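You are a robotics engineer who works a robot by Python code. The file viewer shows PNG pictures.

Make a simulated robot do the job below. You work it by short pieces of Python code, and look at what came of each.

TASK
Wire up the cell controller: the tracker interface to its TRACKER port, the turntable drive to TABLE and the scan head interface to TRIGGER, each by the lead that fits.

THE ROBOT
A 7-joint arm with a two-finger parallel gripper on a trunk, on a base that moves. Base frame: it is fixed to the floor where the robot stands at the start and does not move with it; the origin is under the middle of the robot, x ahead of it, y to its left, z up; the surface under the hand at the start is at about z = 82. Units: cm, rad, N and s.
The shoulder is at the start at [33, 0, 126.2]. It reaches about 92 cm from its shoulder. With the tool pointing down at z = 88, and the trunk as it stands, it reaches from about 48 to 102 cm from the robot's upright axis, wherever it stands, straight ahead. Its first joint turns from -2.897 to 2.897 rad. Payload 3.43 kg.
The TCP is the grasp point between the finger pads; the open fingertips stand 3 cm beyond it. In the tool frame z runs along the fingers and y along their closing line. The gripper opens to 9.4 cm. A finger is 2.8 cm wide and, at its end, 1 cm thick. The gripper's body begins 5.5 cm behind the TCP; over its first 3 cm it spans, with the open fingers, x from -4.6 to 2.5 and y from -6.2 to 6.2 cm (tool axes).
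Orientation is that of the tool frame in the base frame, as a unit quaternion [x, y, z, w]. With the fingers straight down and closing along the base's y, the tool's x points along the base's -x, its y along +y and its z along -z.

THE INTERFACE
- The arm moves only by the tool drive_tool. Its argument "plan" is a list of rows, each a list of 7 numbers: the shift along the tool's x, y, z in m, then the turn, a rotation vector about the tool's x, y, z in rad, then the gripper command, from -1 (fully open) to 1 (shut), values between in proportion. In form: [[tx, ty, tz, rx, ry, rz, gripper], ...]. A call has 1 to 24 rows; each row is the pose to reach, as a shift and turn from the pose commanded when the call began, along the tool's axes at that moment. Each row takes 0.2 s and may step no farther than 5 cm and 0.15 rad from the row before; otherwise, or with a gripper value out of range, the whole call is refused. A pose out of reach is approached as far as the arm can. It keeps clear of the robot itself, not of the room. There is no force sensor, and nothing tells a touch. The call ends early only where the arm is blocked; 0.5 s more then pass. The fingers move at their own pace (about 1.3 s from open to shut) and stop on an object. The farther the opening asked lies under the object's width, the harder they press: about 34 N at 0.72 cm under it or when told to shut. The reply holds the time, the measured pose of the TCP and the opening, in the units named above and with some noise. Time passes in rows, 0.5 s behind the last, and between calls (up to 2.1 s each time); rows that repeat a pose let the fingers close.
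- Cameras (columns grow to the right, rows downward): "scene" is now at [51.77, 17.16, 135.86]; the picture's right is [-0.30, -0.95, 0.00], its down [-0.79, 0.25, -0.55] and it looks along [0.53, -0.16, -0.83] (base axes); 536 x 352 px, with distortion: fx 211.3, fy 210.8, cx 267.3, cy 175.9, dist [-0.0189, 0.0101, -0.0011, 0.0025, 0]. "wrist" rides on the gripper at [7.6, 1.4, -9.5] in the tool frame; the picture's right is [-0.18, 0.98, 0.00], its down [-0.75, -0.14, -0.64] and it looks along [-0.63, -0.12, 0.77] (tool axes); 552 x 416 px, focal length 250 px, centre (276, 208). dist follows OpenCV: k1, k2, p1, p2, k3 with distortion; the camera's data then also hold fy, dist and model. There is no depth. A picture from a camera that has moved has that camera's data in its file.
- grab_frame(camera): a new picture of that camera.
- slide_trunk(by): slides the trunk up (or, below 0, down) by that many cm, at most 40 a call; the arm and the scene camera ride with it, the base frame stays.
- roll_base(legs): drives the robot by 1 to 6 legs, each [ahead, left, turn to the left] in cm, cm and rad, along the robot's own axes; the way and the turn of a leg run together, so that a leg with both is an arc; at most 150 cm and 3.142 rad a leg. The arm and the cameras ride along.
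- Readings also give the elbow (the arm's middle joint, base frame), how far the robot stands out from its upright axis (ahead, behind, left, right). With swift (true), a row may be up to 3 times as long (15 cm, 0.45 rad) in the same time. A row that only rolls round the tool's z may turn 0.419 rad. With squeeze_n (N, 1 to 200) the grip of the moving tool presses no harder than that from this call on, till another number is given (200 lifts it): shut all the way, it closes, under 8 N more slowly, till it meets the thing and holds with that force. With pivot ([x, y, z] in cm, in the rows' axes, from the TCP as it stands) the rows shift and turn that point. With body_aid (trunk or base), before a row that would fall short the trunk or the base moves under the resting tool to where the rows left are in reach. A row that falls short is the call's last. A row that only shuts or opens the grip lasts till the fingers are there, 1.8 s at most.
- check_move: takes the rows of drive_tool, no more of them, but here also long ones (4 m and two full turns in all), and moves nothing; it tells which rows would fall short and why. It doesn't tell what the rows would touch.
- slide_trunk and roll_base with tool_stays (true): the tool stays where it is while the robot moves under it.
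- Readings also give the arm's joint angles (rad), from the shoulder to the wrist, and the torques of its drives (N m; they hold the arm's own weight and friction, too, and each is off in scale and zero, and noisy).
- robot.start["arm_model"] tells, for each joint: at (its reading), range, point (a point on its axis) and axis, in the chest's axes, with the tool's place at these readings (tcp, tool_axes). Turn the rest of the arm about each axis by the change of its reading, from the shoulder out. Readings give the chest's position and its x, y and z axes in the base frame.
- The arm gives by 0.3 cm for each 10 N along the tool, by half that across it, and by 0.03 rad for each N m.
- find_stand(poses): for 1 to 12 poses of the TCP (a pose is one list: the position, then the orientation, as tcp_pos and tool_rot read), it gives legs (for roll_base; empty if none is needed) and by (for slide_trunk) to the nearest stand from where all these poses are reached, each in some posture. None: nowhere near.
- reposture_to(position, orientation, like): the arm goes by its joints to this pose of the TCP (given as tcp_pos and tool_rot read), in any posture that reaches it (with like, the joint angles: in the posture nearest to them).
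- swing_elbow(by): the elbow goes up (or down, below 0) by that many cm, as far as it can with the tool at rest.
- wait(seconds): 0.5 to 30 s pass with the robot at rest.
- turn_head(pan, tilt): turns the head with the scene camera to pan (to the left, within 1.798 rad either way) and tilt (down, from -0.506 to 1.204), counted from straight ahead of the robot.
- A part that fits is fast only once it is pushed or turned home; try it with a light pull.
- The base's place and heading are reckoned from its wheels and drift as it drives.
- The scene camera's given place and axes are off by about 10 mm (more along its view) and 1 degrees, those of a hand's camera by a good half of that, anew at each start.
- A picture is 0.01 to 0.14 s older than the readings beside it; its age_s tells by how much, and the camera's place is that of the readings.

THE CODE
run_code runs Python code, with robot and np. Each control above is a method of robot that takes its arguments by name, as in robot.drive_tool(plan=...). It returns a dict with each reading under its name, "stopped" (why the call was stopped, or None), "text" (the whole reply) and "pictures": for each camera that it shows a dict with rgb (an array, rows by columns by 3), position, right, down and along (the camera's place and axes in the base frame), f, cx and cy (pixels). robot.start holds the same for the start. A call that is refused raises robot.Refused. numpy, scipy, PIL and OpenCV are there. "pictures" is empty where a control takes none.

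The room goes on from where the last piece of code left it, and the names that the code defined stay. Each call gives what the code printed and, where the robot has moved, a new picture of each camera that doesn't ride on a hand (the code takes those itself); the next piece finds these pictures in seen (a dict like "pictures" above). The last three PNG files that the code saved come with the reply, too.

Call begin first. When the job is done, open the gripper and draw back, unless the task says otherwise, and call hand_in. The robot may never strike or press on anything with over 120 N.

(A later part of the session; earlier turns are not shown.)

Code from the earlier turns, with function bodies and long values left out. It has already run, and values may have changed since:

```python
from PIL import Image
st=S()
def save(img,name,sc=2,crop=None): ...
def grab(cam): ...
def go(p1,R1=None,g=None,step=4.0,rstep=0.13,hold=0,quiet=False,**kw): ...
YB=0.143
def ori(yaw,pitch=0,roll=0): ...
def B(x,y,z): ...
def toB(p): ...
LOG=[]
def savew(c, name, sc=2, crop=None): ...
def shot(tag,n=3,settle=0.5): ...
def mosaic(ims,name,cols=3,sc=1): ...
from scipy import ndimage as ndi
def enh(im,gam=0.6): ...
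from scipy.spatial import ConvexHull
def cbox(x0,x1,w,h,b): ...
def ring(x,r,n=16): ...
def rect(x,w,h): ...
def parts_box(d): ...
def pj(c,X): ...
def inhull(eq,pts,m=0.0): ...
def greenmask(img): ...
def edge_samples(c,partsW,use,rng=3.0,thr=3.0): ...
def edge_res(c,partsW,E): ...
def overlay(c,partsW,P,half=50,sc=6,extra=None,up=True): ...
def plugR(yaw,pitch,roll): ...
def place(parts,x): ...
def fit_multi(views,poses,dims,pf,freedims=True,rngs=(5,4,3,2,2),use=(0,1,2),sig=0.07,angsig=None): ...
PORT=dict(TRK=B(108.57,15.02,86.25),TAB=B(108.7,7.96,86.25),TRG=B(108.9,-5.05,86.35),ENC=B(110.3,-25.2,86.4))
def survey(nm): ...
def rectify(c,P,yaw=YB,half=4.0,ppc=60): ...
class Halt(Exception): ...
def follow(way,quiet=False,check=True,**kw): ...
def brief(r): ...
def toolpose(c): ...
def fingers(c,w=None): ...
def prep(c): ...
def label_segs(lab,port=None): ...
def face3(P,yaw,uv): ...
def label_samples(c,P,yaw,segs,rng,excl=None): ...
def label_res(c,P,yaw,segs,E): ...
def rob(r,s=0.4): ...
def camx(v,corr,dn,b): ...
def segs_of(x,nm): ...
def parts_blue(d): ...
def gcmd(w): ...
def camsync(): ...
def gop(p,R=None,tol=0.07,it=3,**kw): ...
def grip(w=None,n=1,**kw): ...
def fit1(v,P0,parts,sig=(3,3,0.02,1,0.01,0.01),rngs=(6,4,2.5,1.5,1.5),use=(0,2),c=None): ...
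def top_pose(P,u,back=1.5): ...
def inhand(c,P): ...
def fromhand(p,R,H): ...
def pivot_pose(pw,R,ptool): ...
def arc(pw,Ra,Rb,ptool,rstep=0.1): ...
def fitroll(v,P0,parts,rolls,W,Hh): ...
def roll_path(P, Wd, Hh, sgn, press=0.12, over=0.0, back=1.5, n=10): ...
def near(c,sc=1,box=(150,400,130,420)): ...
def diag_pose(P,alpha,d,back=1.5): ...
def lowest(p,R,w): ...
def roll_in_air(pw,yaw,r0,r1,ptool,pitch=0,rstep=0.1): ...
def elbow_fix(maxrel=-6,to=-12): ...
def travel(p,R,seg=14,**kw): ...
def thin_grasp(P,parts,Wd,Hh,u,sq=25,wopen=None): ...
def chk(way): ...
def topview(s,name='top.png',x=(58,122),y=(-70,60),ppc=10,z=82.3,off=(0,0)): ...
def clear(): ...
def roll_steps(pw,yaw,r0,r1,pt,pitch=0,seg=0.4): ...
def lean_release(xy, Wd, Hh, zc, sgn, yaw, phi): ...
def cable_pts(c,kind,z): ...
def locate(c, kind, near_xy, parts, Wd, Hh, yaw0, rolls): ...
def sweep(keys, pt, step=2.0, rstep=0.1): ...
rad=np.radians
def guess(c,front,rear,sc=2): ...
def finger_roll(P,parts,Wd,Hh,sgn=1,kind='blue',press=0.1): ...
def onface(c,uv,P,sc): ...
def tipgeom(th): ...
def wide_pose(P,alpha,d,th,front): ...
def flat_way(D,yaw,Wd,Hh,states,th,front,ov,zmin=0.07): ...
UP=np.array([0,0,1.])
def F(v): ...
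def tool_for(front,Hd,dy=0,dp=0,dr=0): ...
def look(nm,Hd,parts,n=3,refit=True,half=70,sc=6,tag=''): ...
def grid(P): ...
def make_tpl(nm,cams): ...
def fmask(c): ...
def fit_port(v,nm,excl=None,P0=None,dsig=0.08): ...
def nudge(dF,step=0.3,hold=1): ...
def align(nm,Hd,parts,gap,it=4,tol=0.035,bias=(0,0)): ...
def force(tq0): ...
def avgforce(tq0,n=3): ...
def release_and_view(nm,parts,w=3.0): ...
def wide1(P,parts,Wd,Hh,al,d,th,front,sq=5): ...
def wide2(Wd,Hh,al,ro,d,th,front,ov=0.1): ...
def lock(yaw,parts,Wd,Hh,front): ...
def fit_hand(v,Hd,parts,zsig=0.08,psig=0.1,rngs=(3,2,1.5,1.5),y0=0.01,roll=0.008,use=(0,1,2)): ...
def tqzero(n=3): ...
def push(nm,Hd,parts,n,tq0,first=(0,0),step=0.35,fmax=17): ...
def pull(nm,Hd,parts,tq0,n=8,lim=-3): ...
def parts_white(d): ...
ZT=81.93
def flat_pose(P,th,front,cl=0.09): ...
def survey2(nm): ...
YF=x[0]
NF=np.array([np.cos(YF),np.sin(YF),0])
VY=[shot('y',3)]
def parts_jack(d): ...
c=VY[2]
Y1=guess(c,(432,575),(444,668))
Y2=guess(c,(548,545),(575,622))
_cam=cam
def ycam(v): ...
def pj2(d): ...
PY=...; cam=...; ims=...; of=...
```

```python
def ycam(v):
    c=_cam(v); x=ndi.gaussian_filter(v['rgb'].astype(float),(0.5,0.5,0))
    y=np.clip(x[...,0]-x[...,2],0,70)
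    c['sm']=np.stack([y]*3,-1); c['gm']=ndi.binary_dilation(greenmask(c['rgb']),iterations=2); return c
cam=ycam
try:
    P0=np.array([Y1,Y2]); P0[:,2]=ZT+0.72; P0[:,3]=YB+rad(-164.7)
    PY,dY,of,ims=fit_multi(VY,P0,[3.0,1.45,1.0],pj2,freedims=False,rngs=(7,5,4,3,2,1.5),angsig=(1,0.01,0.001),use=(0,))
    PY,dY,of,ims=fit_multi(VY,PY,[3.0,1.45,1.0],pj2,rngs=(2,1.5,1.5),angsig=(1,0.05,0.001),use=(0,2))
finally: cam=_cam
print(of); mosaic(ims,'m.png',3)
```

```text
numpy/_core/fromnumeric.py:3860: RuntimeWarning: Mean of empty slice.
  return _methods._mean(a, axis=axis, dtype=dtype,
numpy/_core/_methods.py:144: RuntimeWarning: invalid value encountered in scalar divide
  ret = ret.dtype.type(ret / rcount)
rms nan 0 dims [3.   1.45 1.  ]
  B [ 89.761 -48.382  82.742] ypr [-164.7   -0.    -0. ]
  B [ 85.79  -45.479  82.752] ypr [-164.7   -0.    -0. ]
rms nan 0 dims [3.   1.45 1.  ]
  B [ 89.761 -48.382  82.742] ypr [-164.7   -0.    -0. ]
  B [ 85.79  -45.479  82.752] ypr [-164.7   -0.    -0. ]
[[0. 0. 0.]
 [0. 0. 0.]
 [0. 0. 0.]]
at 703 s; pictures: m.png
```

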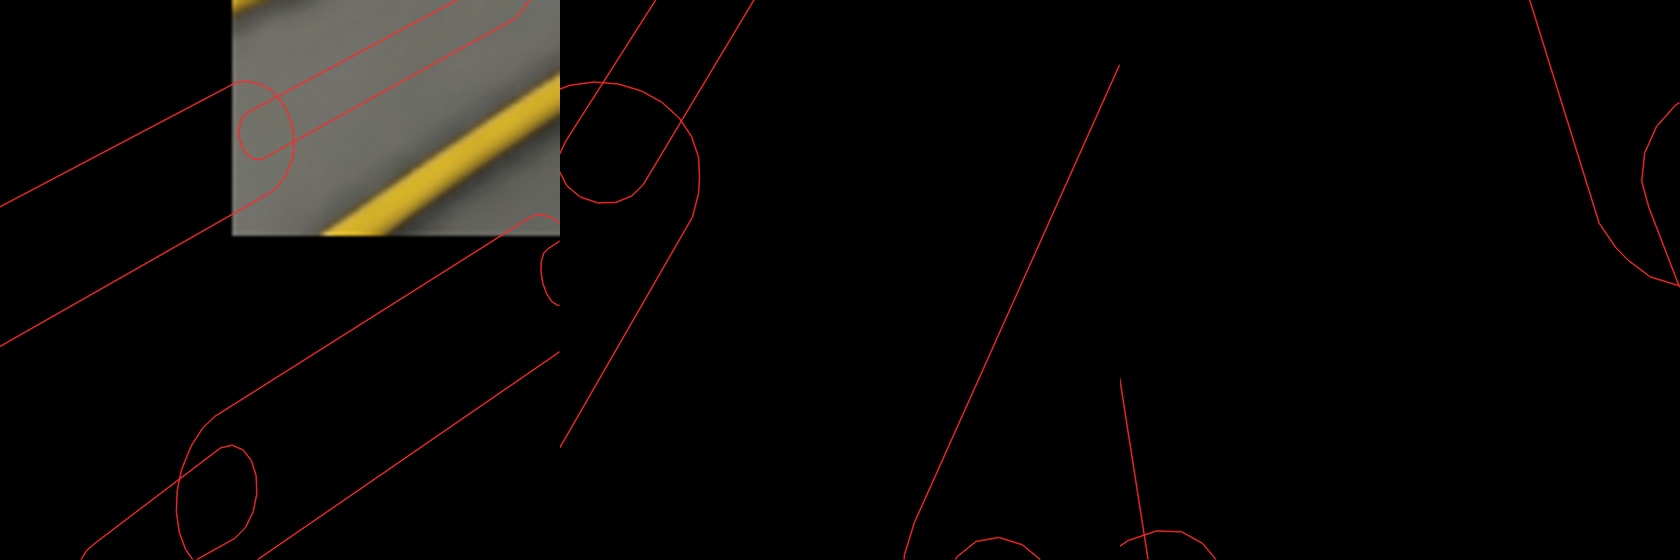

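```python
def edge_samples(c,partsW,use,rng=3.0,thr=3.0):
    if 'sm' not in c:
        c['sm']=ndi.gaussian_filter(c['rgb'].astype(float),(0.5,0.5,0)); c['gm']=ndi.binary_dilation(greenmask(c['rgb']),iterations=2)
    P2=[pj(c,V) for V in partsW]; Hs=[ConvexHull(p) for p in P2]; out=[]
    ss=np.arange(-rng-0.5,rng+0.51,0.25)
    for k in use:
        hv=Hs[k].vertices
        for i,j in zip(hv,np.roll(hv,-1)):
            a,b=P2[k][i],P2[k][j]; Ln=np.linalg.norm(b-a)
            if Ln<MINL: continue
            n=np.array([(b-a)[1],-(b-a)[0]])/Ln
            m=max(1,int(Ln/1.5))
            for t in (np.arange(m)+.5)/m:
                q=a+t*(b-a)
                if not(4<q[0]<c['rgb'].shape[1]-5 and 4<q[1]<c['rgb'].shape[0]-5): continue
                if c['gm'][int(q[1]+.5),int(q[0]+.5)]: continue
                if any(inhull(Hs[o].equations,q[None],1.2)[0] for o in range(len(P2)) if o!=k): continue
                pts=q+ss[:,None]*n
                prof=np.stack([ndi.map_coordinates(c['sm'][...,ch],[pts[:,1],pts[:,0]],order=1) for ch in range(3)],1)
                g=np.linalg.norm(prof[4:]-prof[:-4],axis=1)/np.sqrt(3); sg=ss[2:-2]
                gi=np.argmax(g*np.exp(-sg**2/(2*(rng*1.0)**2)))
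                if g[gi]<thr: continue
                wv=np.clip(g-0.6*g[gi],0,None)*(abs(sg-sg[gi])<=1.0)
                s0=(wv*sg).sum()/wv.sum()
                out.append((k,i,j,t,n,q+s0*n,min(1,g[gi]/12)))
    if not out: return None
    return dict(k=np.array([o[0] for o in out]),i=np.array([o[1] for o in out]),j=np.array([o[2] for o in out]),t=np.array([o[3] for o in out]),n=np.array([o[4] for o in out]),q=np.array([o[5] for o in out]),w=np.array([o[6] for o in out]))
MINL=0.9
def ycam(v):
    c=_cam(v); x=ndi.gaussian_filter(v['rgb'].astype(float),(0.5,0.5,0))
    y=(x[...,0]-x[...,2])*0.7
    c['sm']=np.stack([y]*3,-1); c['gm']=ndi.binary_dilation(greenmask(c['rgb']),iterations=2); return c
cam=ycam
try:
    P0=np.array([Y1,Y2]); P0[:,2]=ZT+0.72; P0[:,3]=YB+rad(-164.7)
    PY,dY,of,ims=fit_multi(VY,P0,[3.0,1.45,1.0],pj2,freedims=False,rngs=(7,5,4,3,2,1.5),angsig=(1,0.01,0.001),use=(0,))
    PY,dY,of,ims=fit_multi(VY,PY,[3.0,1.45,1.0],pj2,rngs=(2,1.5,1.5),angsig=(1,0.05,0.001),use=(0,2))
finally: cam=_cam
print(of); mosaic(ims,'m.png',3)
```

```text
rms 0.15341581583572184 411 dims [3.   1.45 1.  ]
  B [ 74.992 -52.648  82.187] ypr [-164.443    0.03     0.   ]
  B [ 73.926 -48.799  82.166] ypr [-164.443    0.013    0.   ]
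rms 0.2101118882399936 540 dims [3.012 1.413 1.035]
  B [ 75.045 -52.535  82.397] ypr [-164.638   -0.18     0.   ]
  B [ 73.99  -48.743  82.366] ypr [-164.576   -0.249    0.001]
[[ 0.094  0.046  0.007]
 [-0.032 -0.003 -0.031]
 [-0.061 -0.043  0.024]]
at 703 s; pictures: m.png
```

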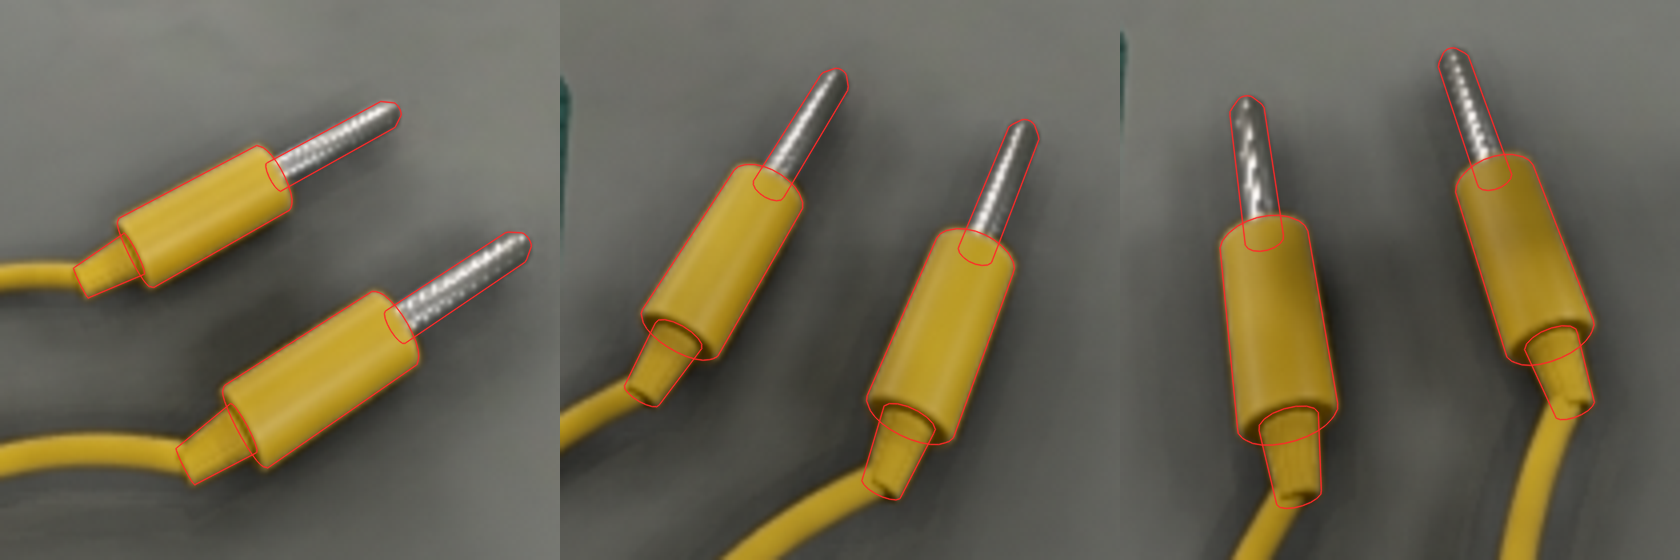

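```python
ym=(PY[0,:3]+PY[1,:3])/2
for off,yw,pt_ in [((-3,0,5.3),-165,25),((-2,-3,5.3),-100,28),((2,0,6),-165,0),((0,0,6),-205,15)]:
    go(st.p*[1,1,0]+[0,0,90],quiet=True); travel(ym+B(*off),ori(YF+rad(yw),rad(pt_))); VY.append(shot('y',3))
cam=ycam
try:
    PY,dY,of,ims=fit_multi(VY,PY,[3.0,1.41,1.03],pj2,rngs=(6,4,3,2,1.5),angsig=(1,0.05,0.001),use=(0,2))
finally: cam=_cam
print(of); mosaic(ims[3:],'m.png',2,1.3)
```

```text
t 704.3 B [ 71.557 -50.685  87.65 ] err [ 0.039 -0.046 -0.031] rerr [-0.002  0.     0.003] w 9.37 | j [-0.426, 1.232, 2.047, 1.852, -1.546, -1.147, 1.445] elb [ 84. -17. 116.]
t 708.1 B [ 72.421 -53.527  87.75 ] err [-0.097  0.112  0.069] rerr [-0.001 -0.002  0.004] w 9.37 | j [-0.667, 1.047, 2.005, 2.08, -0.998, -1.012, 0.201] elb [ 77. -11. 110.]
elbow [ 84. -19. 116.] chest z 129.9
t 714.0 B [ 76.65  -50.752  88.45 ] err [ 0.132 -0.113  0.069] rerr [-0.003  0.003  0.003] w 9.37 | j [-0.358, 1.227, 1.918, 1.957, -1.117, -1.398, 1.162] elb [ 84. -19. 116.]
t 717.2 B [ 74.439 -50.736  88.3  ] err [-0.079 -0.097 -0.081] rerr [-0.003 -0.006  0.003] w 9.37 | j [-0.288, 1.25, 1.951, 1.822, -1.396, -1.396, 1.963] elb [ 85. -22. 117.]
rms 0.23037854914202968 1366 dims [3.008 1.398 1.023]
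  B [ 75.042 -52.471  82.612] ypr [-164.821    0.209    0.   ]
  B [ 74.001 -48.717  82.596] ypr [-164.695    0.173    0.001]
[[ 0.103  0.112 -0.036]
 [ 0.016  0.035 -0.086]
 [ 0.003 -0.061 -0.04 ]
 [-0.048  0.018  0.098]
 [ 0.052 -0.066  0.018]
 [ 0.014 -0.08   0.043]
 [-0.141  0.043  0.003]]
at 718 s; pictures: scene, m.png
```

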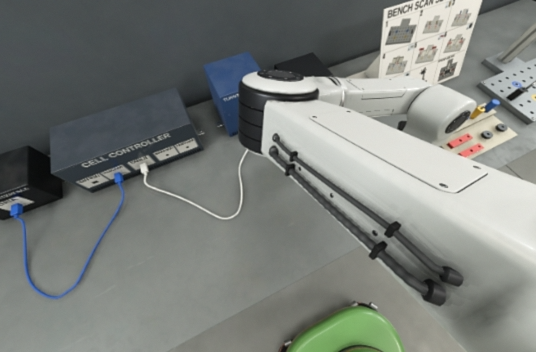

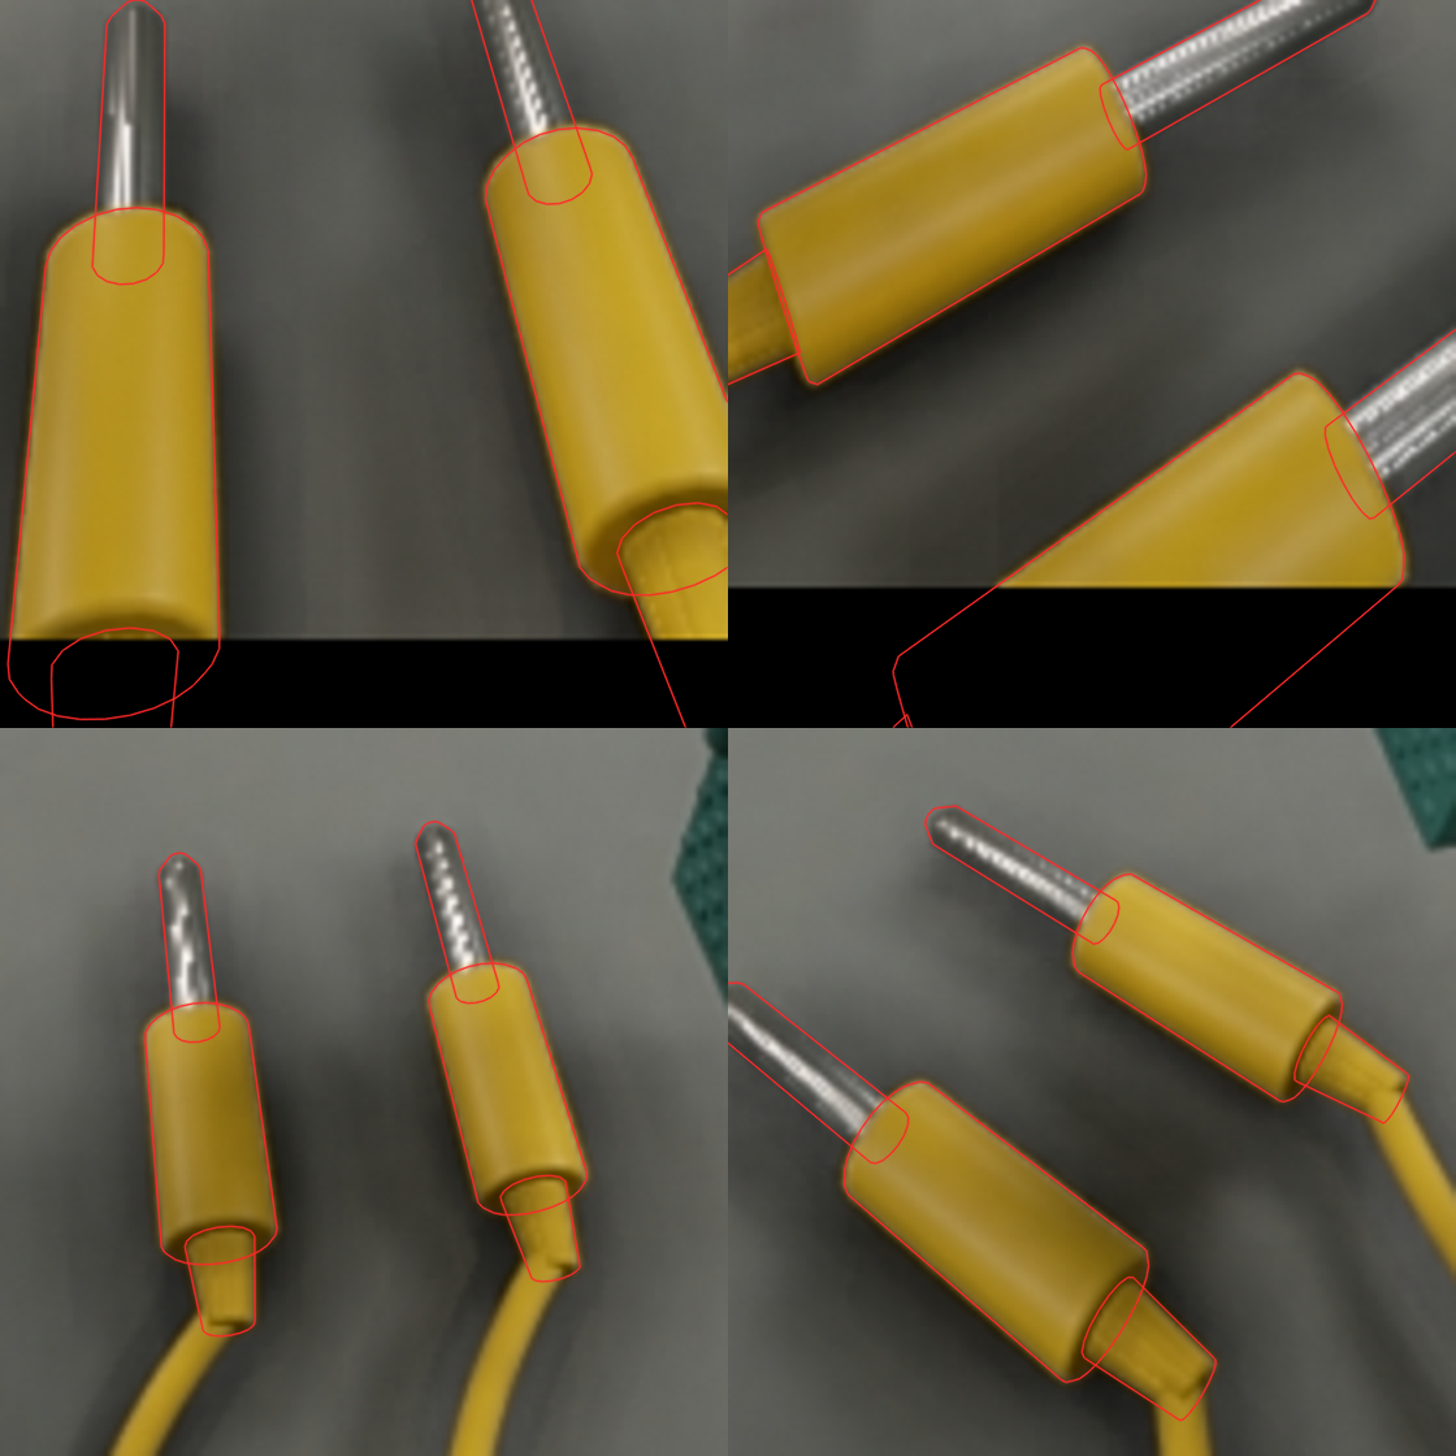

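```python
JACK=parts_jack([3.0,1.4,3.0,0.62,1.02]); Y1,Y2=PY.copy(); MINL=0.9
def yfit(v,P,sig=(.5,.5,.05,.2,.02,1e-3),rngs=(5,3,2,1.5)): return fit1(v,P,JACK,sig=sig,rngs=rngs,use=(0,2),c=ycam(v))
go(st.p*[1,1,0]+[0,0,92],quiet=True)
xh=plugR(*Y2[3:])[:,0]; pc=Y2[:3]-1.5*xh; pc[2]=ZT+3.25
gy=Y2[3]+np.pi
travel(pc+[0,0,7],ori(YF-rad(90),0),g=gcmd(2.6)); travel(pc+[0,0,6],ori(gy,0))
gop(pc+[0,0,2.2],ori(gy,0)); c=shot('y2',2); Y2,im0=yfit(c,Y2)
xh=plugR(*Y2[3:])[:,0]; pc=Y2[:3]-1.5*xh; pc[2]=ZT+3.25; gy=Y2[3]+np.pi
gop(pc,ori(gy,0),step=1); c=shot('y2',2); Y2,im1=yfit(c,Y2); print(inhand(c,Y2)[0])
grip(squeeze_n=20); go(st.p+[0,0,4],step=1.5,quiet=True); c=shot('y2',1)
mosaic([im0,im1,np.array(Image.fromarray(near(c,box=(200,350,195,345)).copy()).resize((720,720),Image.BICUBIC))],'m.png',3,0.7)
```

```text
t 723.4 B [ 75.504 -48.465  92.35 ] err [ 0.056 -0.144  0.17 ] rerr [-0.001 -0.004 -0.003] w 2.64 | j [-0.475, 1.152, 1.805, 2.101, -1.091, -1.593, -0.113] elb [ 82. -16. 114.]
t 728.2 B [ 75.633 -48.342  91.1  ] err [ 0.185 -0.021 -0.08 ] rerr [-0.     0.002 -0.001] w 2.64 | j [-0.553, 0.948, 1.721, 2.091, -0.958, -1.759, -1.792] elb [ 78. -15. 108.]
at [ 75.361 -48.342  87.443] err [-0.087 -0.021  0.063] rerr [-0.001 -0.001  0.004] w 2.64 j [-0.579, 0.922, 1.803, 2.04, -0.892, -1.681, -1.772] elb [ 77. -15. 107.]
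fit rms 0.17 n 85 B [ 73.934 -48.626  82.611] ypr [-164.802    0.191    0.001]
at [ 75.26  -48.329  85.079] err [-0.121 -0.096 -0.101] rerr [-0.    -0.     0.004] w 2.64 j [-0.595, 0.897, 1.845, 2.0, -0.853, -1.637, -1.745] elb [ 76. -15. 106.]
fit rms 0.27 n 87 B [ 73.878 -48.686  82.68 ] ypr [-164.591    0.289    0.   ]
[1.436 0.026 2.4  ]
width 1.29
at 735 s; pictures: scene, m.png
```

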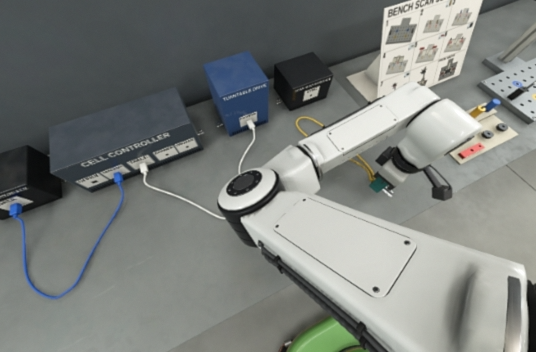

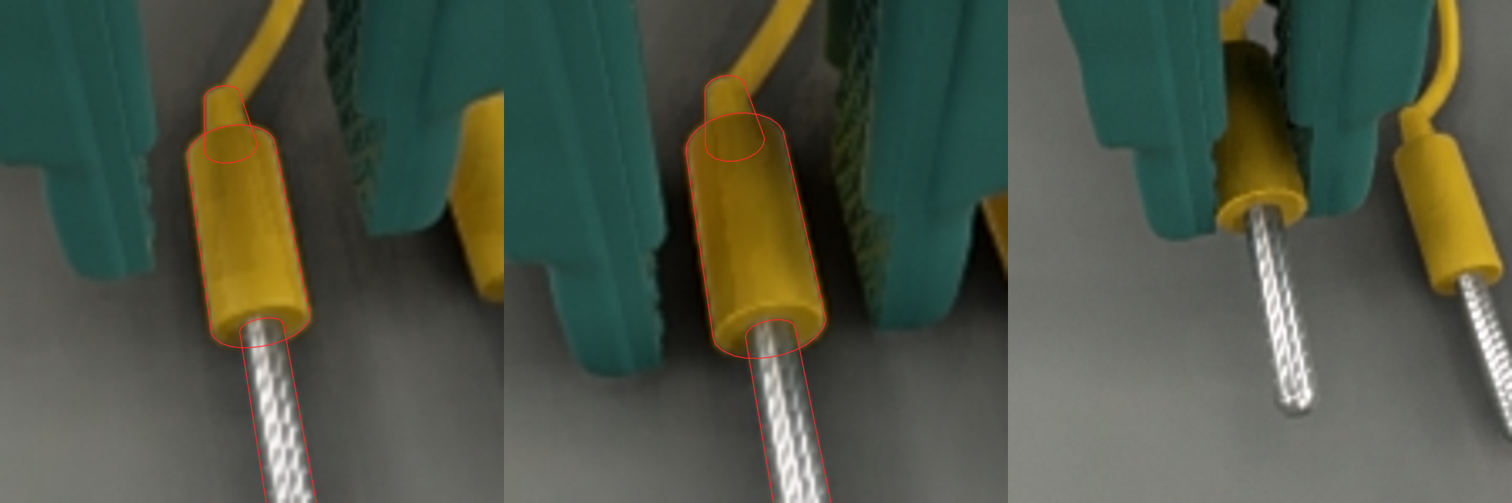

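```python
travel(B(74,-41,88.5),ori(YF-rad(55),0),step=2)
travel(B(79,-30,88),ori(YF-rad(125),0),step=2)
gop(B(79,-30,ZT+3.6),step=1); go(B(79,-30,ZT+3.2),step=0.4,quiet=True)
grip(3.0); go(st.p+[0,0,5],step=2,quiet=True)
travel(B(78,-31,91),ori(YF-rad(30),0.1),g=gcmd(4))
travel(B(78,-31,89.5),ori(YF+rad(60),0.1))
c=shot('y2',2); savew(c,'w.png',2); topview(grab('scene'))
```

```text
t 738.7 B [ 73.955 -41.119  88.5  ] err [-0.045 -0.119  0.   ] rerr [0.005 0.007 0.004] w 1.29 | j [-0.658, 1.253, 2.046, 2.182, -1.037, -1.4, -0.707] elb [ 80.  -9. 116.]
elbow [ 74.  -2. 117.] chest z 129.86
t 743.3 B [ 79.056 -29.76   87.96 ] err [ 0.056  0.24  -0.04 ] rerr [0.004 0.    0.005] w 1.29 | j [-0.977, 1.384, 2.114, 2.119, -1.105, -1.232, 0.887] elb [ 73.  -0. 121.]
at [ 79.097 -30.019  85.555] err [ 0.097 -0.019  0.025] rerr [ 0.004  0.002 -0.003] w 1.29 j [-0.967, 1.342, 2.152, 2.075, -1.059, -1.21, 0.895] elb [ 73.  -1. 119.]
width 2.98
t 751.3 B [ 77.942 -31.388  90.94 ] err [-0.058 -0.388 -0.06 ] rerr [-0.001  0.003  0.001] w 3.97 | j [-1.23, 1.054, 1.902, 2.279, -0.92, -1.595, -0.59] elb [ 65.   1. 110.]
t 755.7 B [ 77.745 -31.218  89.43 ] err [-0.255 -0.218 -0.07 ] rerr [ 0.001  0.001 -0.003] w 3.97 | j [-1.154, 0.991, 1.894, 2.231, -0.843, -1.758, -2.176] elb [ 66.  -2. 109.]
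at 756 s; pictures: scene, w.png, top.png
```

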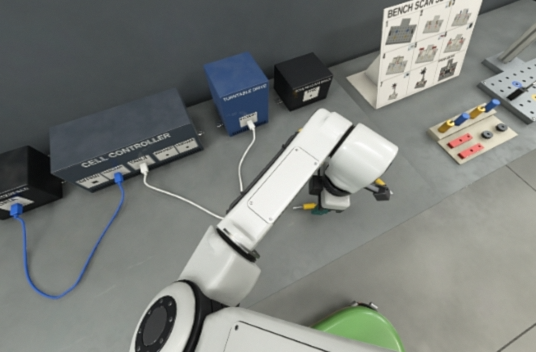

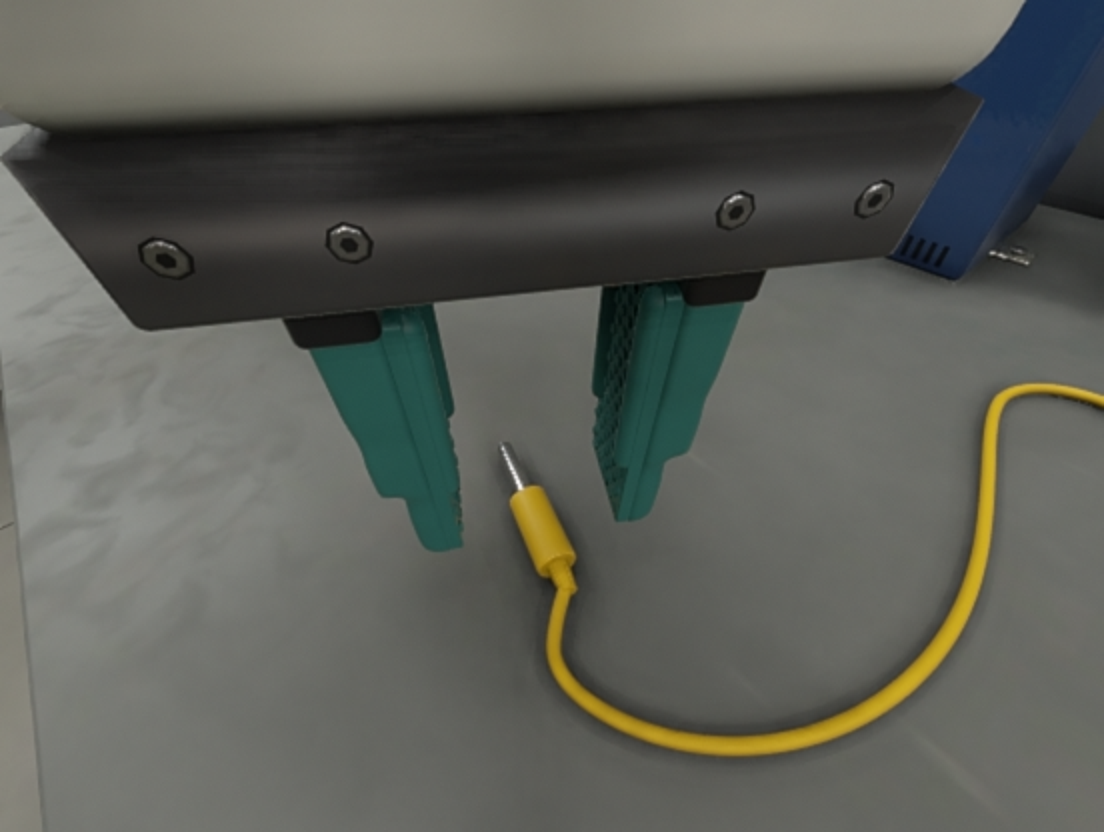

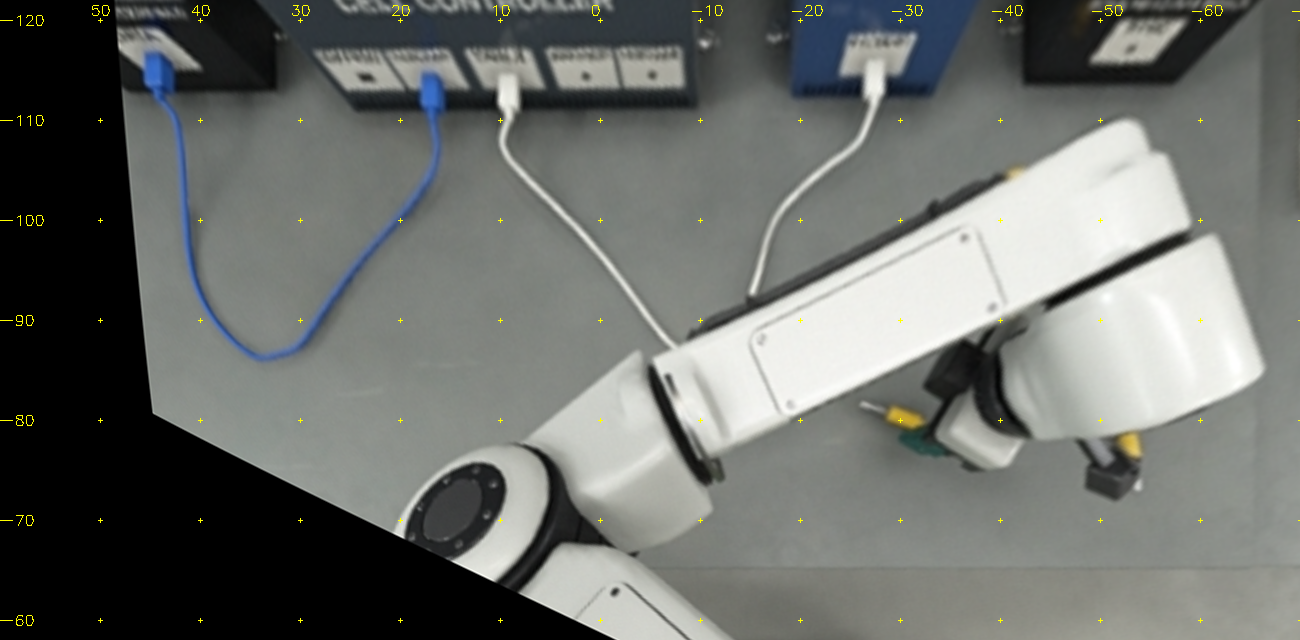

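```python
def jack_grasp(c,Pg,sides=(-55,-20)):
    global cam
    Pg=Pg.copy(); Pg[2]=ZT+0.69; V=[c]
    Pg,_=yfit(c,Pg,sig=(2,2,.03,.4,.01,1e-3),rngs=(8,5,3,2))
    for yw in sides:
        go(Pg[:3]-0.8*plugR(*Pg[3:])[:,0]+[0,0,6.3],ori(Pg[3]+rad(yw),rad(15)),quiet=True); elbow_fix(-8,-14); V.append(shot('y',3))
    cam=ycam
    try: Ps,_,of,ims=fit_multi(V,[Pg],[3.0,1.4,1.02],pj2,freedims=False,rngs=(5,3,2,1.5),angsig=(1,0.1,0.001),use=(0,2))
    finally: cam=_cam
    P=Ps[0]; P[2]=0.5*(P[2]+ZT+0.69)
    p,R=flat_pose(P,rad(20),2.72,cl=0.1)
    go(p+[0,0,3],R,g=gcmd(2.5),quiet=True); elbow_fix(-8,-14); gop(p+[0,0,1.7],R,step=1.5); grip(2.5)
    c=shot('y',3); x,im0=yfit(c,P,sig=(.3,.3,.05,.2,.01,1e-3),rngs=(3,2,1.5))
    p,R=flat_pose(x,rad(20),2.72,cl=0.1); gop(p,R,step=0.6)
    c=shot('y',3); x,im1=yfit(c,x,sig=(.3,.3,.07,.2,.01,1e-3),rngs=(3,2,1.5))
    H0=inhand(c,x); print(H0[0],np.degrees(H0[1].as_euler('ZYX')))
    grip(squeeze_n=200,n=4)
    go(st.p+[0,0,5],step=1,quiet=True); c=shot('yh',4)
    cam=ycam
    try: Hd,im2=fit_hand(c,H0,JACK,zsig=0.06,psig=0.015,use=(0,2),rngs=(2,1.5),roll=0)
    finally: cam=_cam
    mosaic([im0,im1,im2],'m.png',3,0.75); return Hd,H0
Pg=guess(c,(527,498),(556,567))
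HY,H0=jack_grasp(c,Pg)
```

```text
fit rms 0.40 n 77 B [ 79.292 -28.624  82.596] ypr [71.517  0.093 -0.001]
rms 0.283686441709561 269 dims [3.   1.4  1.02]
  B [ 79.464 -28.451  82.406] ypr [72.053  0.731 -0.001]
at [ 78.524 -30.902  87.   ] err [-0.102  0.137 -0.028] rerr [ 0.001 -0.004 -0.002] w 2.44 j [-0.948, 1.025, 1.962, 2.155, -0.71, -1.874, -2.538] elb [ 71.  -5. 109.]
width 2.44
fit rms 0.20 n 76 B [ 79.266 -28.339  82.482] ypr [71.945  0.796 -0.001]
at [ 78.345 -30.859  85.417] err [-0.078  0.066  0.089] rerr [-0.007 -0.001  0.001] w 2.44 j [-0.965, 1.007, 1.995, 2.128, -0.681, -1.84, -2.524] elb [ 71.  -5. 109.]
fit rms 0.22 n 72 B [ 79.234 -28.298  82.488] ypr [71.869  0.691 -0.001]
[-1.48  -0.127  3.533] [-179.946  -19.011  179.964]
width 1.25
hand fit rms 0.31 n 46 [-1.486  0.017  3.56 ] [19.404  0.01 ] sd [0.032 0.008 0.047 0.01  0.01 ]
at 771 s; pictures: scene, m.png
```

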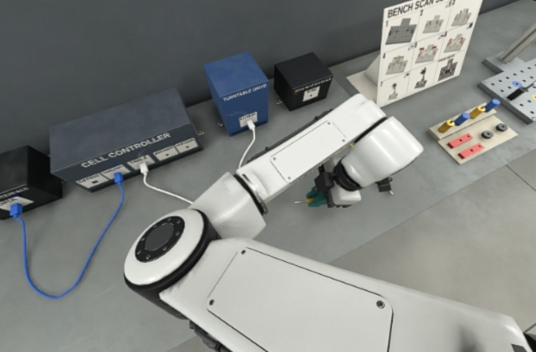

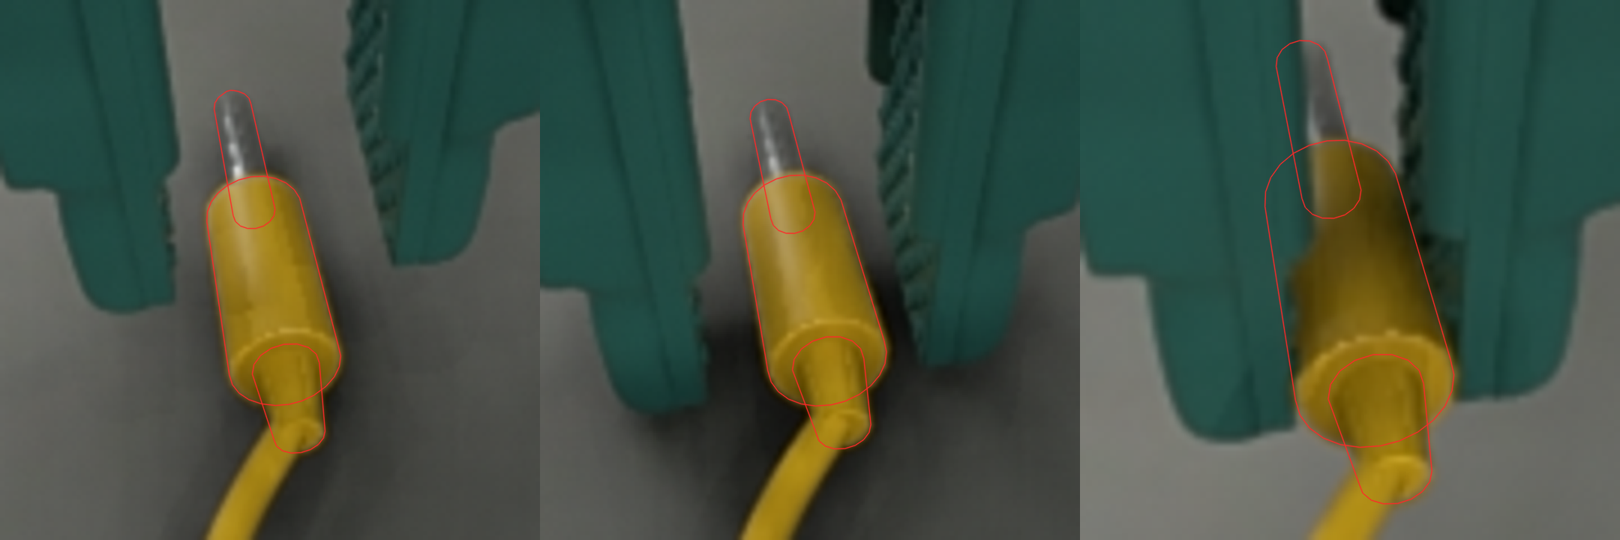

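```python
def jack_hand():
    global cam
    c=[l for l in LOG if l['tag']=='y'][-1]; P=fromhand(*toolpose(c),H0); P[2]=ZT+0.69; P[4]=0.003
    x,_=yfit(c,P,sig=(.5,.5,.025,.2,.005,1e-3),rngs=(4,3,2,1.5)); H1=inhand(c,x); print(H1[0],np.degrees(H1[1].as_euler('ZYX')))
    c=[l for l in LOG if l['tag']=='yh'][-1]
    cam=ycam
    try: Hd,im=fit_hand(c,H1,JACK,zsig=0.025,psig=0.005,use=(0,2),rngs=(2,1.5),roll=0)
    finally: cam=_cam
    return Hd,im
HY,imh=jack_hand()
p,R=tool_for(PORT['TRG']-NF*(3.0+2.0),HY)
travel(B(86,-16,94),ori(YF+rad(35),rad(20)),step=2.5)
travel(p-NF*3+UP*1.5,R,step=2.5); gop(p,R,step=1.5)
v,P,Pp,tip,im0=align('TRG',HY,JACK,0.9,it=2)
mosaic([imh,im0],'m.png',2); topview(grab('scene'))
```

```text
fit rms 0.23 n 73 B [ 79.181 -28.427  82.603] ypr [71.747  0.155 -0.001]
[-1.388 -0.116  3.379] [-179.816  -19.547  179.92 ]
hand fit rms 0.36 n 47 [-1.397  0.033  3.39 ] [19.64  -0.009] sd [0.016 0.006 0.023 0.005 0.01 ]
elbow [ 59.   5. 116.] chest z 129.69
t 774.6 B [ 86.007 -15.657  94.02 ] err [0.007 0.343 0.02 ] rerr [-0.003 -0.001 -0.004] w 1.25 | j [-1.435, 1.197, 1.785, 2.185, -0.803, -1.559, -1.396] elb [ 59.   5. 116.]
t 777.1 B [98.306 -5.597 90.7  ] err [0.022 0.022 0.109] rerr [-0.004 -0.006 -0.005] w 1.25 | j [-1.36, 1.267, 1.773, 1.567, -1.157, -1.044, -0.318] elb [ 61.   6. 118.]
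at [101.336  -5.731  89.158] err [ 0.053 -0.152  0.067] rerr [ 0.005 -0.006  0.007] w 1.25 j [-1.269, 1.25, 1.763, 1.443, -1.161, -1.014, -0.3] elb [ 64.   4. 118.]
 label rms 10.61 n 6497 drift [-0.117 -0.038  0.07 ] | tip-port [-1.801 -0.058  0.047] ypr [0.4 0.4 0.2] w 1.25 tq [-1.49, 22.81, -9.35, 1.71, -0.86, 0.61, 0.15]
 label rms 7.16 n 6561 drift [-0.072  0.069  0.114] | tip-port [-1.032  0.039  0.027] ypr [0.4 0.5 0.3] w 1.25 tq [-1.03, 22.7, -9.41, 0.99, -0.85, 0.5, 0.09]
at 782 s; pictures: scene, m.png, top.png
```

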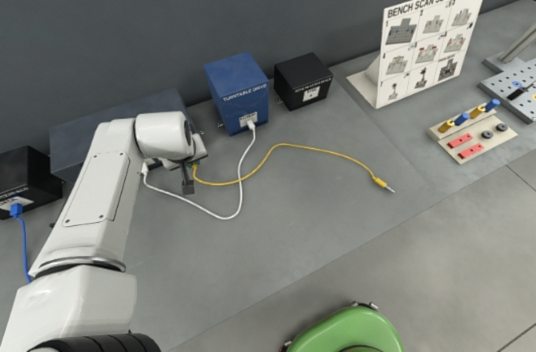

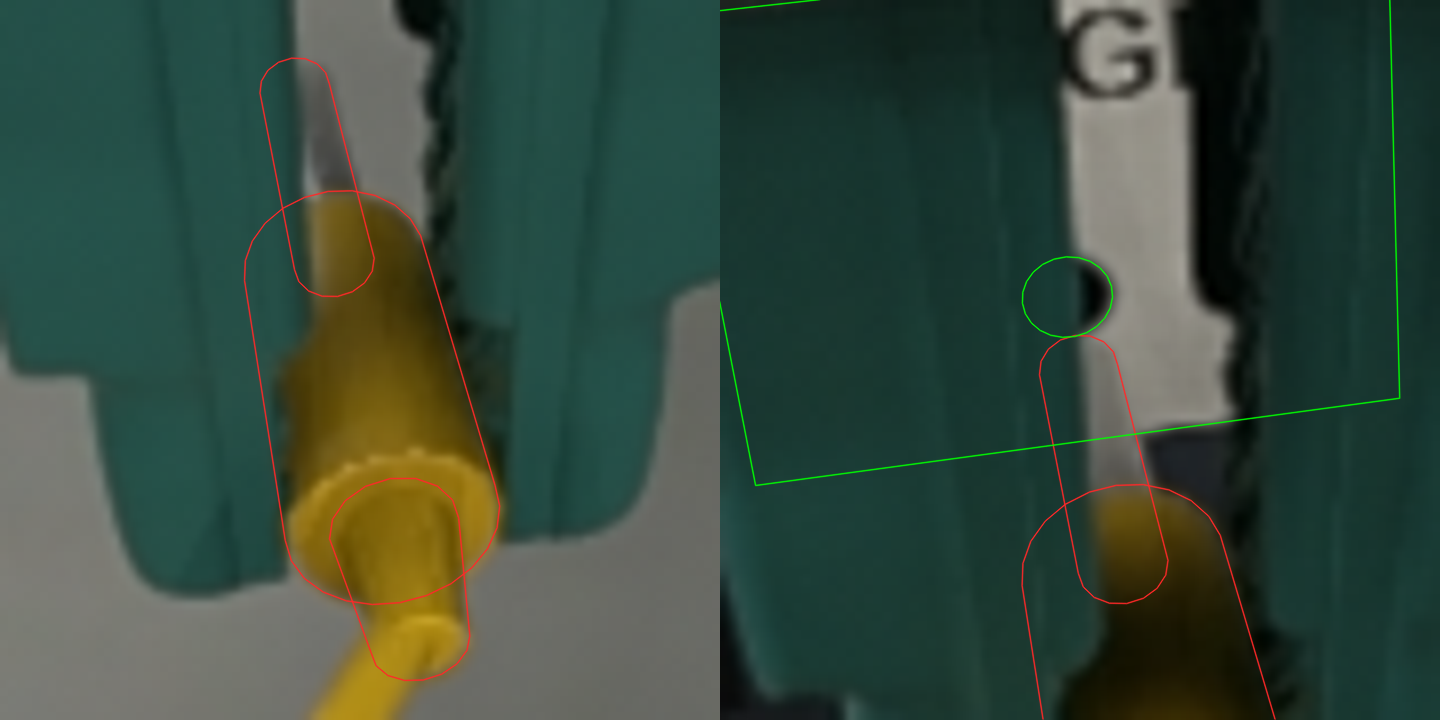

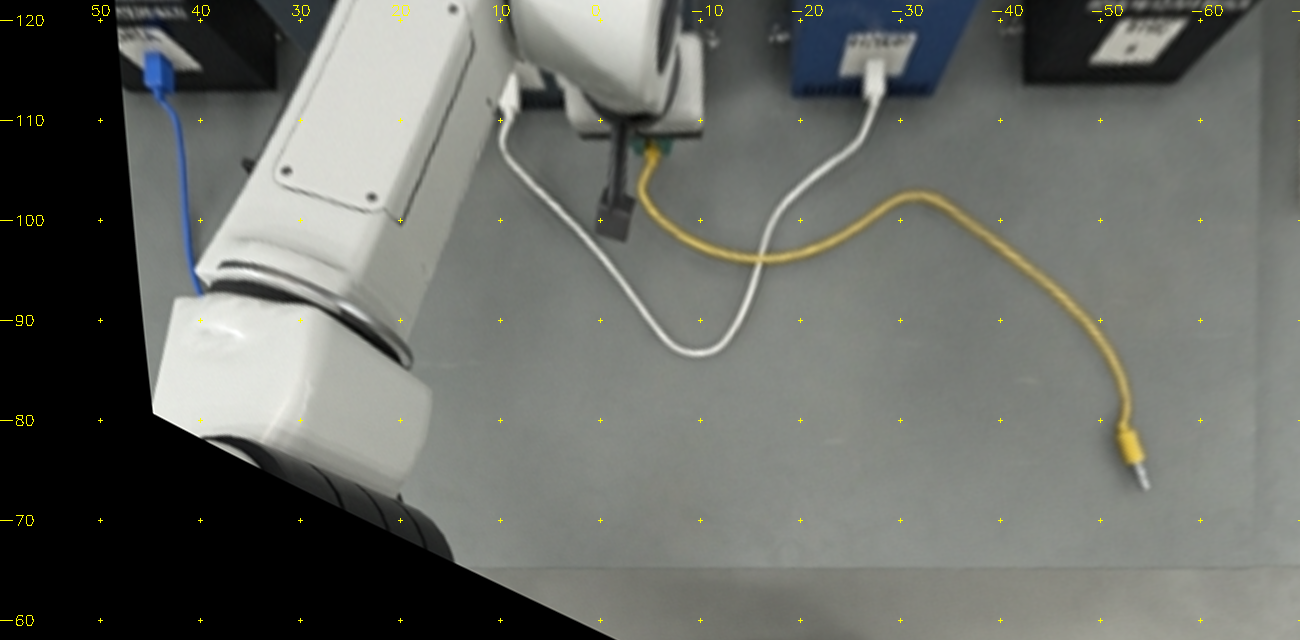

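```python
v,P,Pp,tip,im1=align('TRG',HY,JACK,0.35,it=3,tol=0.05); save(im1,'m0.png',1)
tq0=tqzero(); e=F(tip-P)
push('TRG',HY,JACK,4,tq0,first=(-0.5*e[1],-0.5*e[2]),step=0.33,fmax=12)
```

```text
label rms 7.22 n 6566 drift [-0.072  0.069  0.113] | tip-port [-1.033  0.041  0.027] ypr [0.4 0.5 0.3] w 1.25 tq [-1.69, 22.86, -9.89, 1.0, -0.81, 0.53, 0.17]
 label rms 7.27 n 7429 drift [-0.035  0.077 -0.08 ] | tip-port [-0.374 -0.121 -0.023] ypr [0.3 0.4 0.2] w 1.25 tq [-1.52, 22.92, -9.82, 2.05, -0.84, 0.48, 0.17]
 label rms 7.01 n 7055 drift [-0.099  0.117  0.078] | tip-port [-0.296 -0.001 -0.022] ypr [0.3 0.4 0.3] w 1.25 tq [-1.28, 22.78, -9.63, 1.04, -0.82, 0.56, 0.2]
 label rms 6.91 n 7177 drift [-0.038  0.075  0.004] | tip-port [0.024 0.156 0.069] ypr [0.3 0.4 0.2] w 1.25 tq [-1.46, 23.51, -9.74, 1.35, -0.78, 0.55, 0.15]
   force [-0.1  0.3  0.2]
 label rms 7.20 n 7546 drift [-0.015 -0.033  0.098] | tip-port [0.259 0.123 0.061] ypr [0.2 0.3 0. ] w 1.25 tq [-1.97, 24.51, -10.01, 0.46, -0.7, 0.85, 0.08]
   force [1.1 1.3 0.5]
 label rms 7.74 n 7973 drift [-0.002 -0.024  0.084] | tip-port [0.676 0.047 0.078] ypr [0.2 0.2 0. ] w 1.25 tq [-2.51, 24.79, -10.52, 0.45, -0.59, 0.79, 0.08]
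   force [0.6 2.  1.8]
 label rms 7.36 n 8395 drift [-0.053 -0.017 -0.006] | tip-port [1.121 0.036 0.049] ypr [0.1 0.4 0.1] w 1.25 tq [-2.38, 24.25, -10.16, 0.26, -0.35, 0.86, -0.01]
   force [ 1.9  2.4 -0.2]
at 792 s; pictures: scene, m0.png, m.png
```

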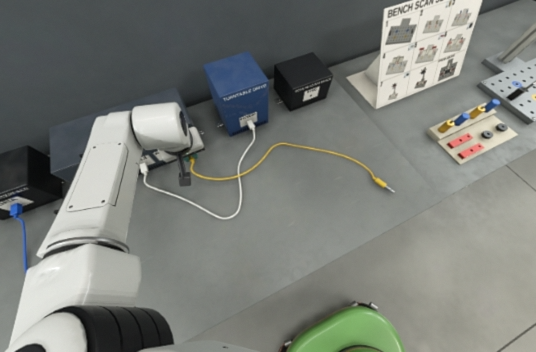

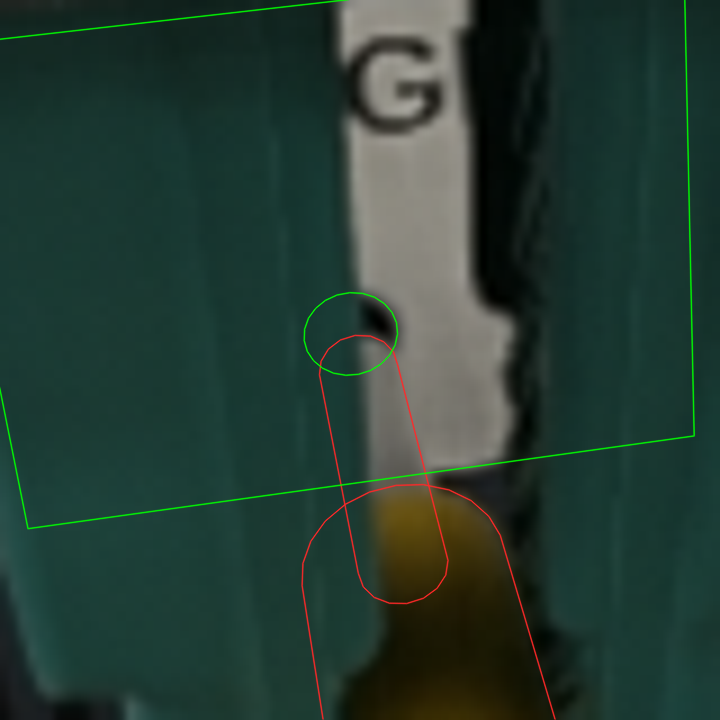

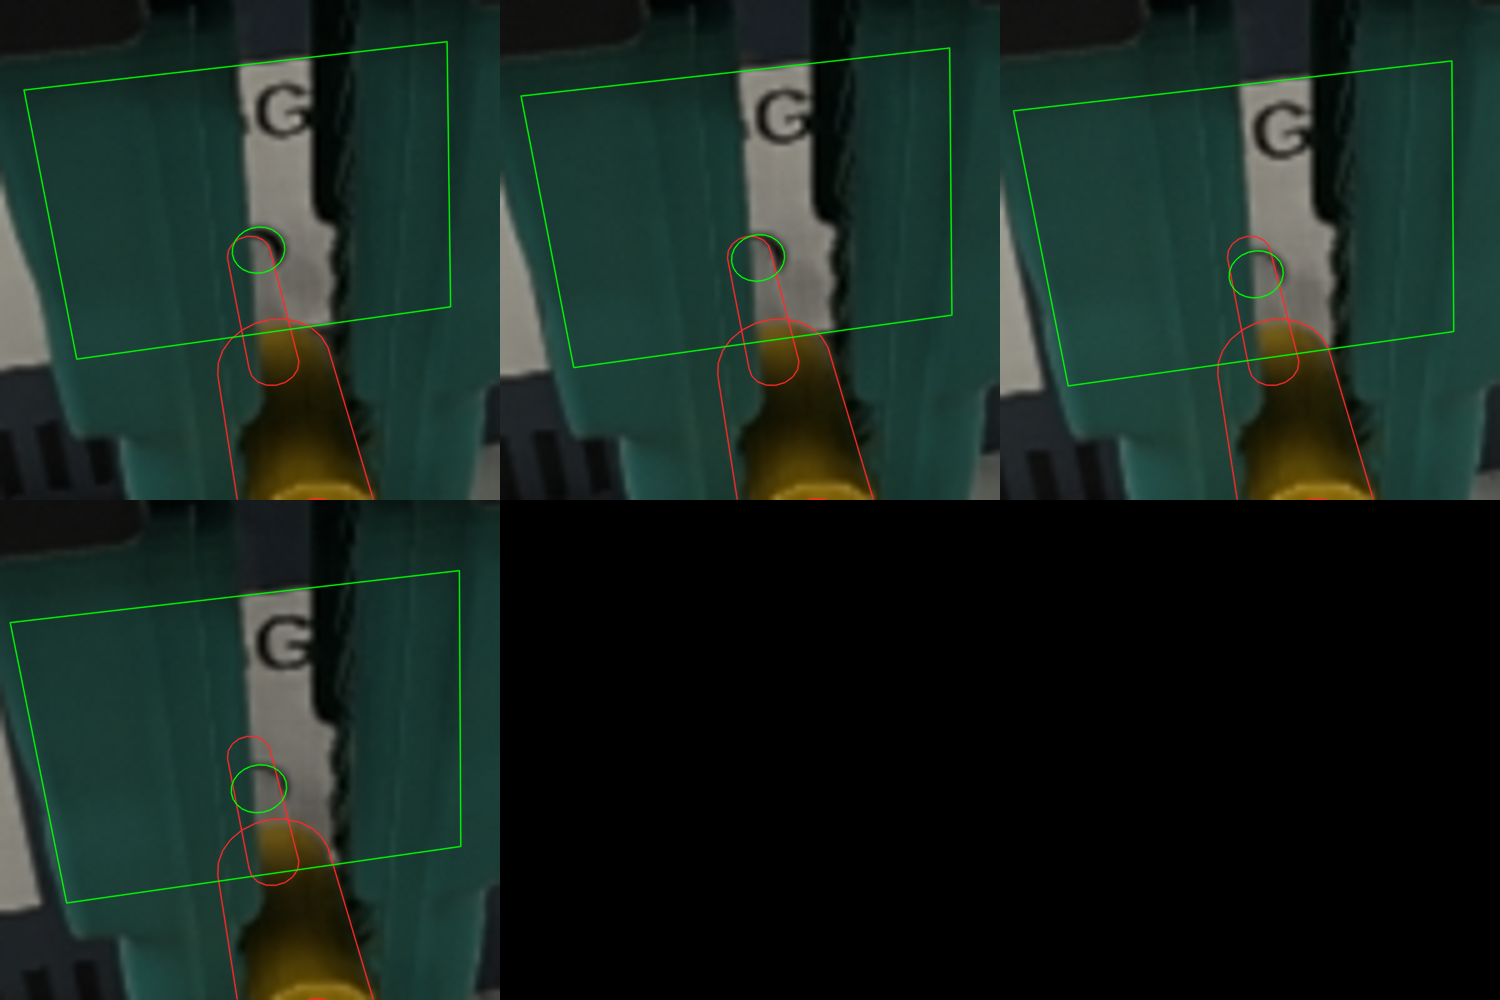

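```python
push('TRG',HY,JACK,10,tq0,first=(-0.04,-0.01),step=0.36,fmax=18)
```

```text
label rms 7.01 n 8209 drift [-0.169  0.056  0.12 ] | tip-port [1.351 0.037 0.047] ypr [0.4 0.  0.2] w 1.25 tq [-1.5, 25.03, -10.86, 1.01, -0.72, 1.34, 0.11]
   force [2.8 1.  1.5]
 label rms 7.20 n 8678 drift [-0.094  0.078  0.004] | tip-port [1.667 0.035 0.054] ypr [0.4 0.3 0.2] w 1.25 tq [-1.24, 24.5, -10.09, 0.42, -0.57, 1.07, 0.11]
   force [ 2.9  1.2 -0.7]
 label rms 7.00 n 8854 drift [-0.034  0.139  0.049] | tip-port [1.884 0.033 0.051] ypr [0.3 0.1 0.2] w 1.25 tq [-0.5, 25.54, -10.95, 0.14, -0.25, 1.9, -0.01]
   force [ 7.4  1.8 -1.7]
 label rms 8.26 n 9405 drift [-0.014  0.111  0.042] | tip-port [2.249 0.036 0.05 ] ypr [0.3 0.2 0.2] w 1.25 tq [0.07, 24.71, -11.25, 0.24, -0.31, 2.11, 0.01]
   force [ 8.6  1.2 -2.3]
 label rms 8.14 n 9585 drift [-0.12   0.105 -0.061] | tip-port [2.463 0.036 0.043] ypr [ 0.1 -0.3  0.2] w 1.25 tq [-1.39, 26.83, -12.87, -0.91, -0.23, 2.42, 0.08]
   force [8.6 3.4 1.6]
 label rms 9.19 n 10652 drift [-0.139 -0.056 -0.073] | tip-port [2.977 0.039 0.047] ypr [ 0.2 -0.3  0.1] w 1.25 tq [-0.1, 27.74, -12.69, -0.48, -0.36, 2.55, 0.03]
   force [9.4 2.3 1.1]
 label rms 8.99 n 10797 drift [-0.007  0.074 -0.035] | tip-port [3.052 0.043 0.04 ] ypr [ 0.3 -0.5  0.2] w 1.25 tq [0.51, 28.88, -14.09, -0.19, -0.34, 3.55, 0.06]
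   force [13.4  2.3  2. ]
at 802 s; pictures: scene, m.png
```

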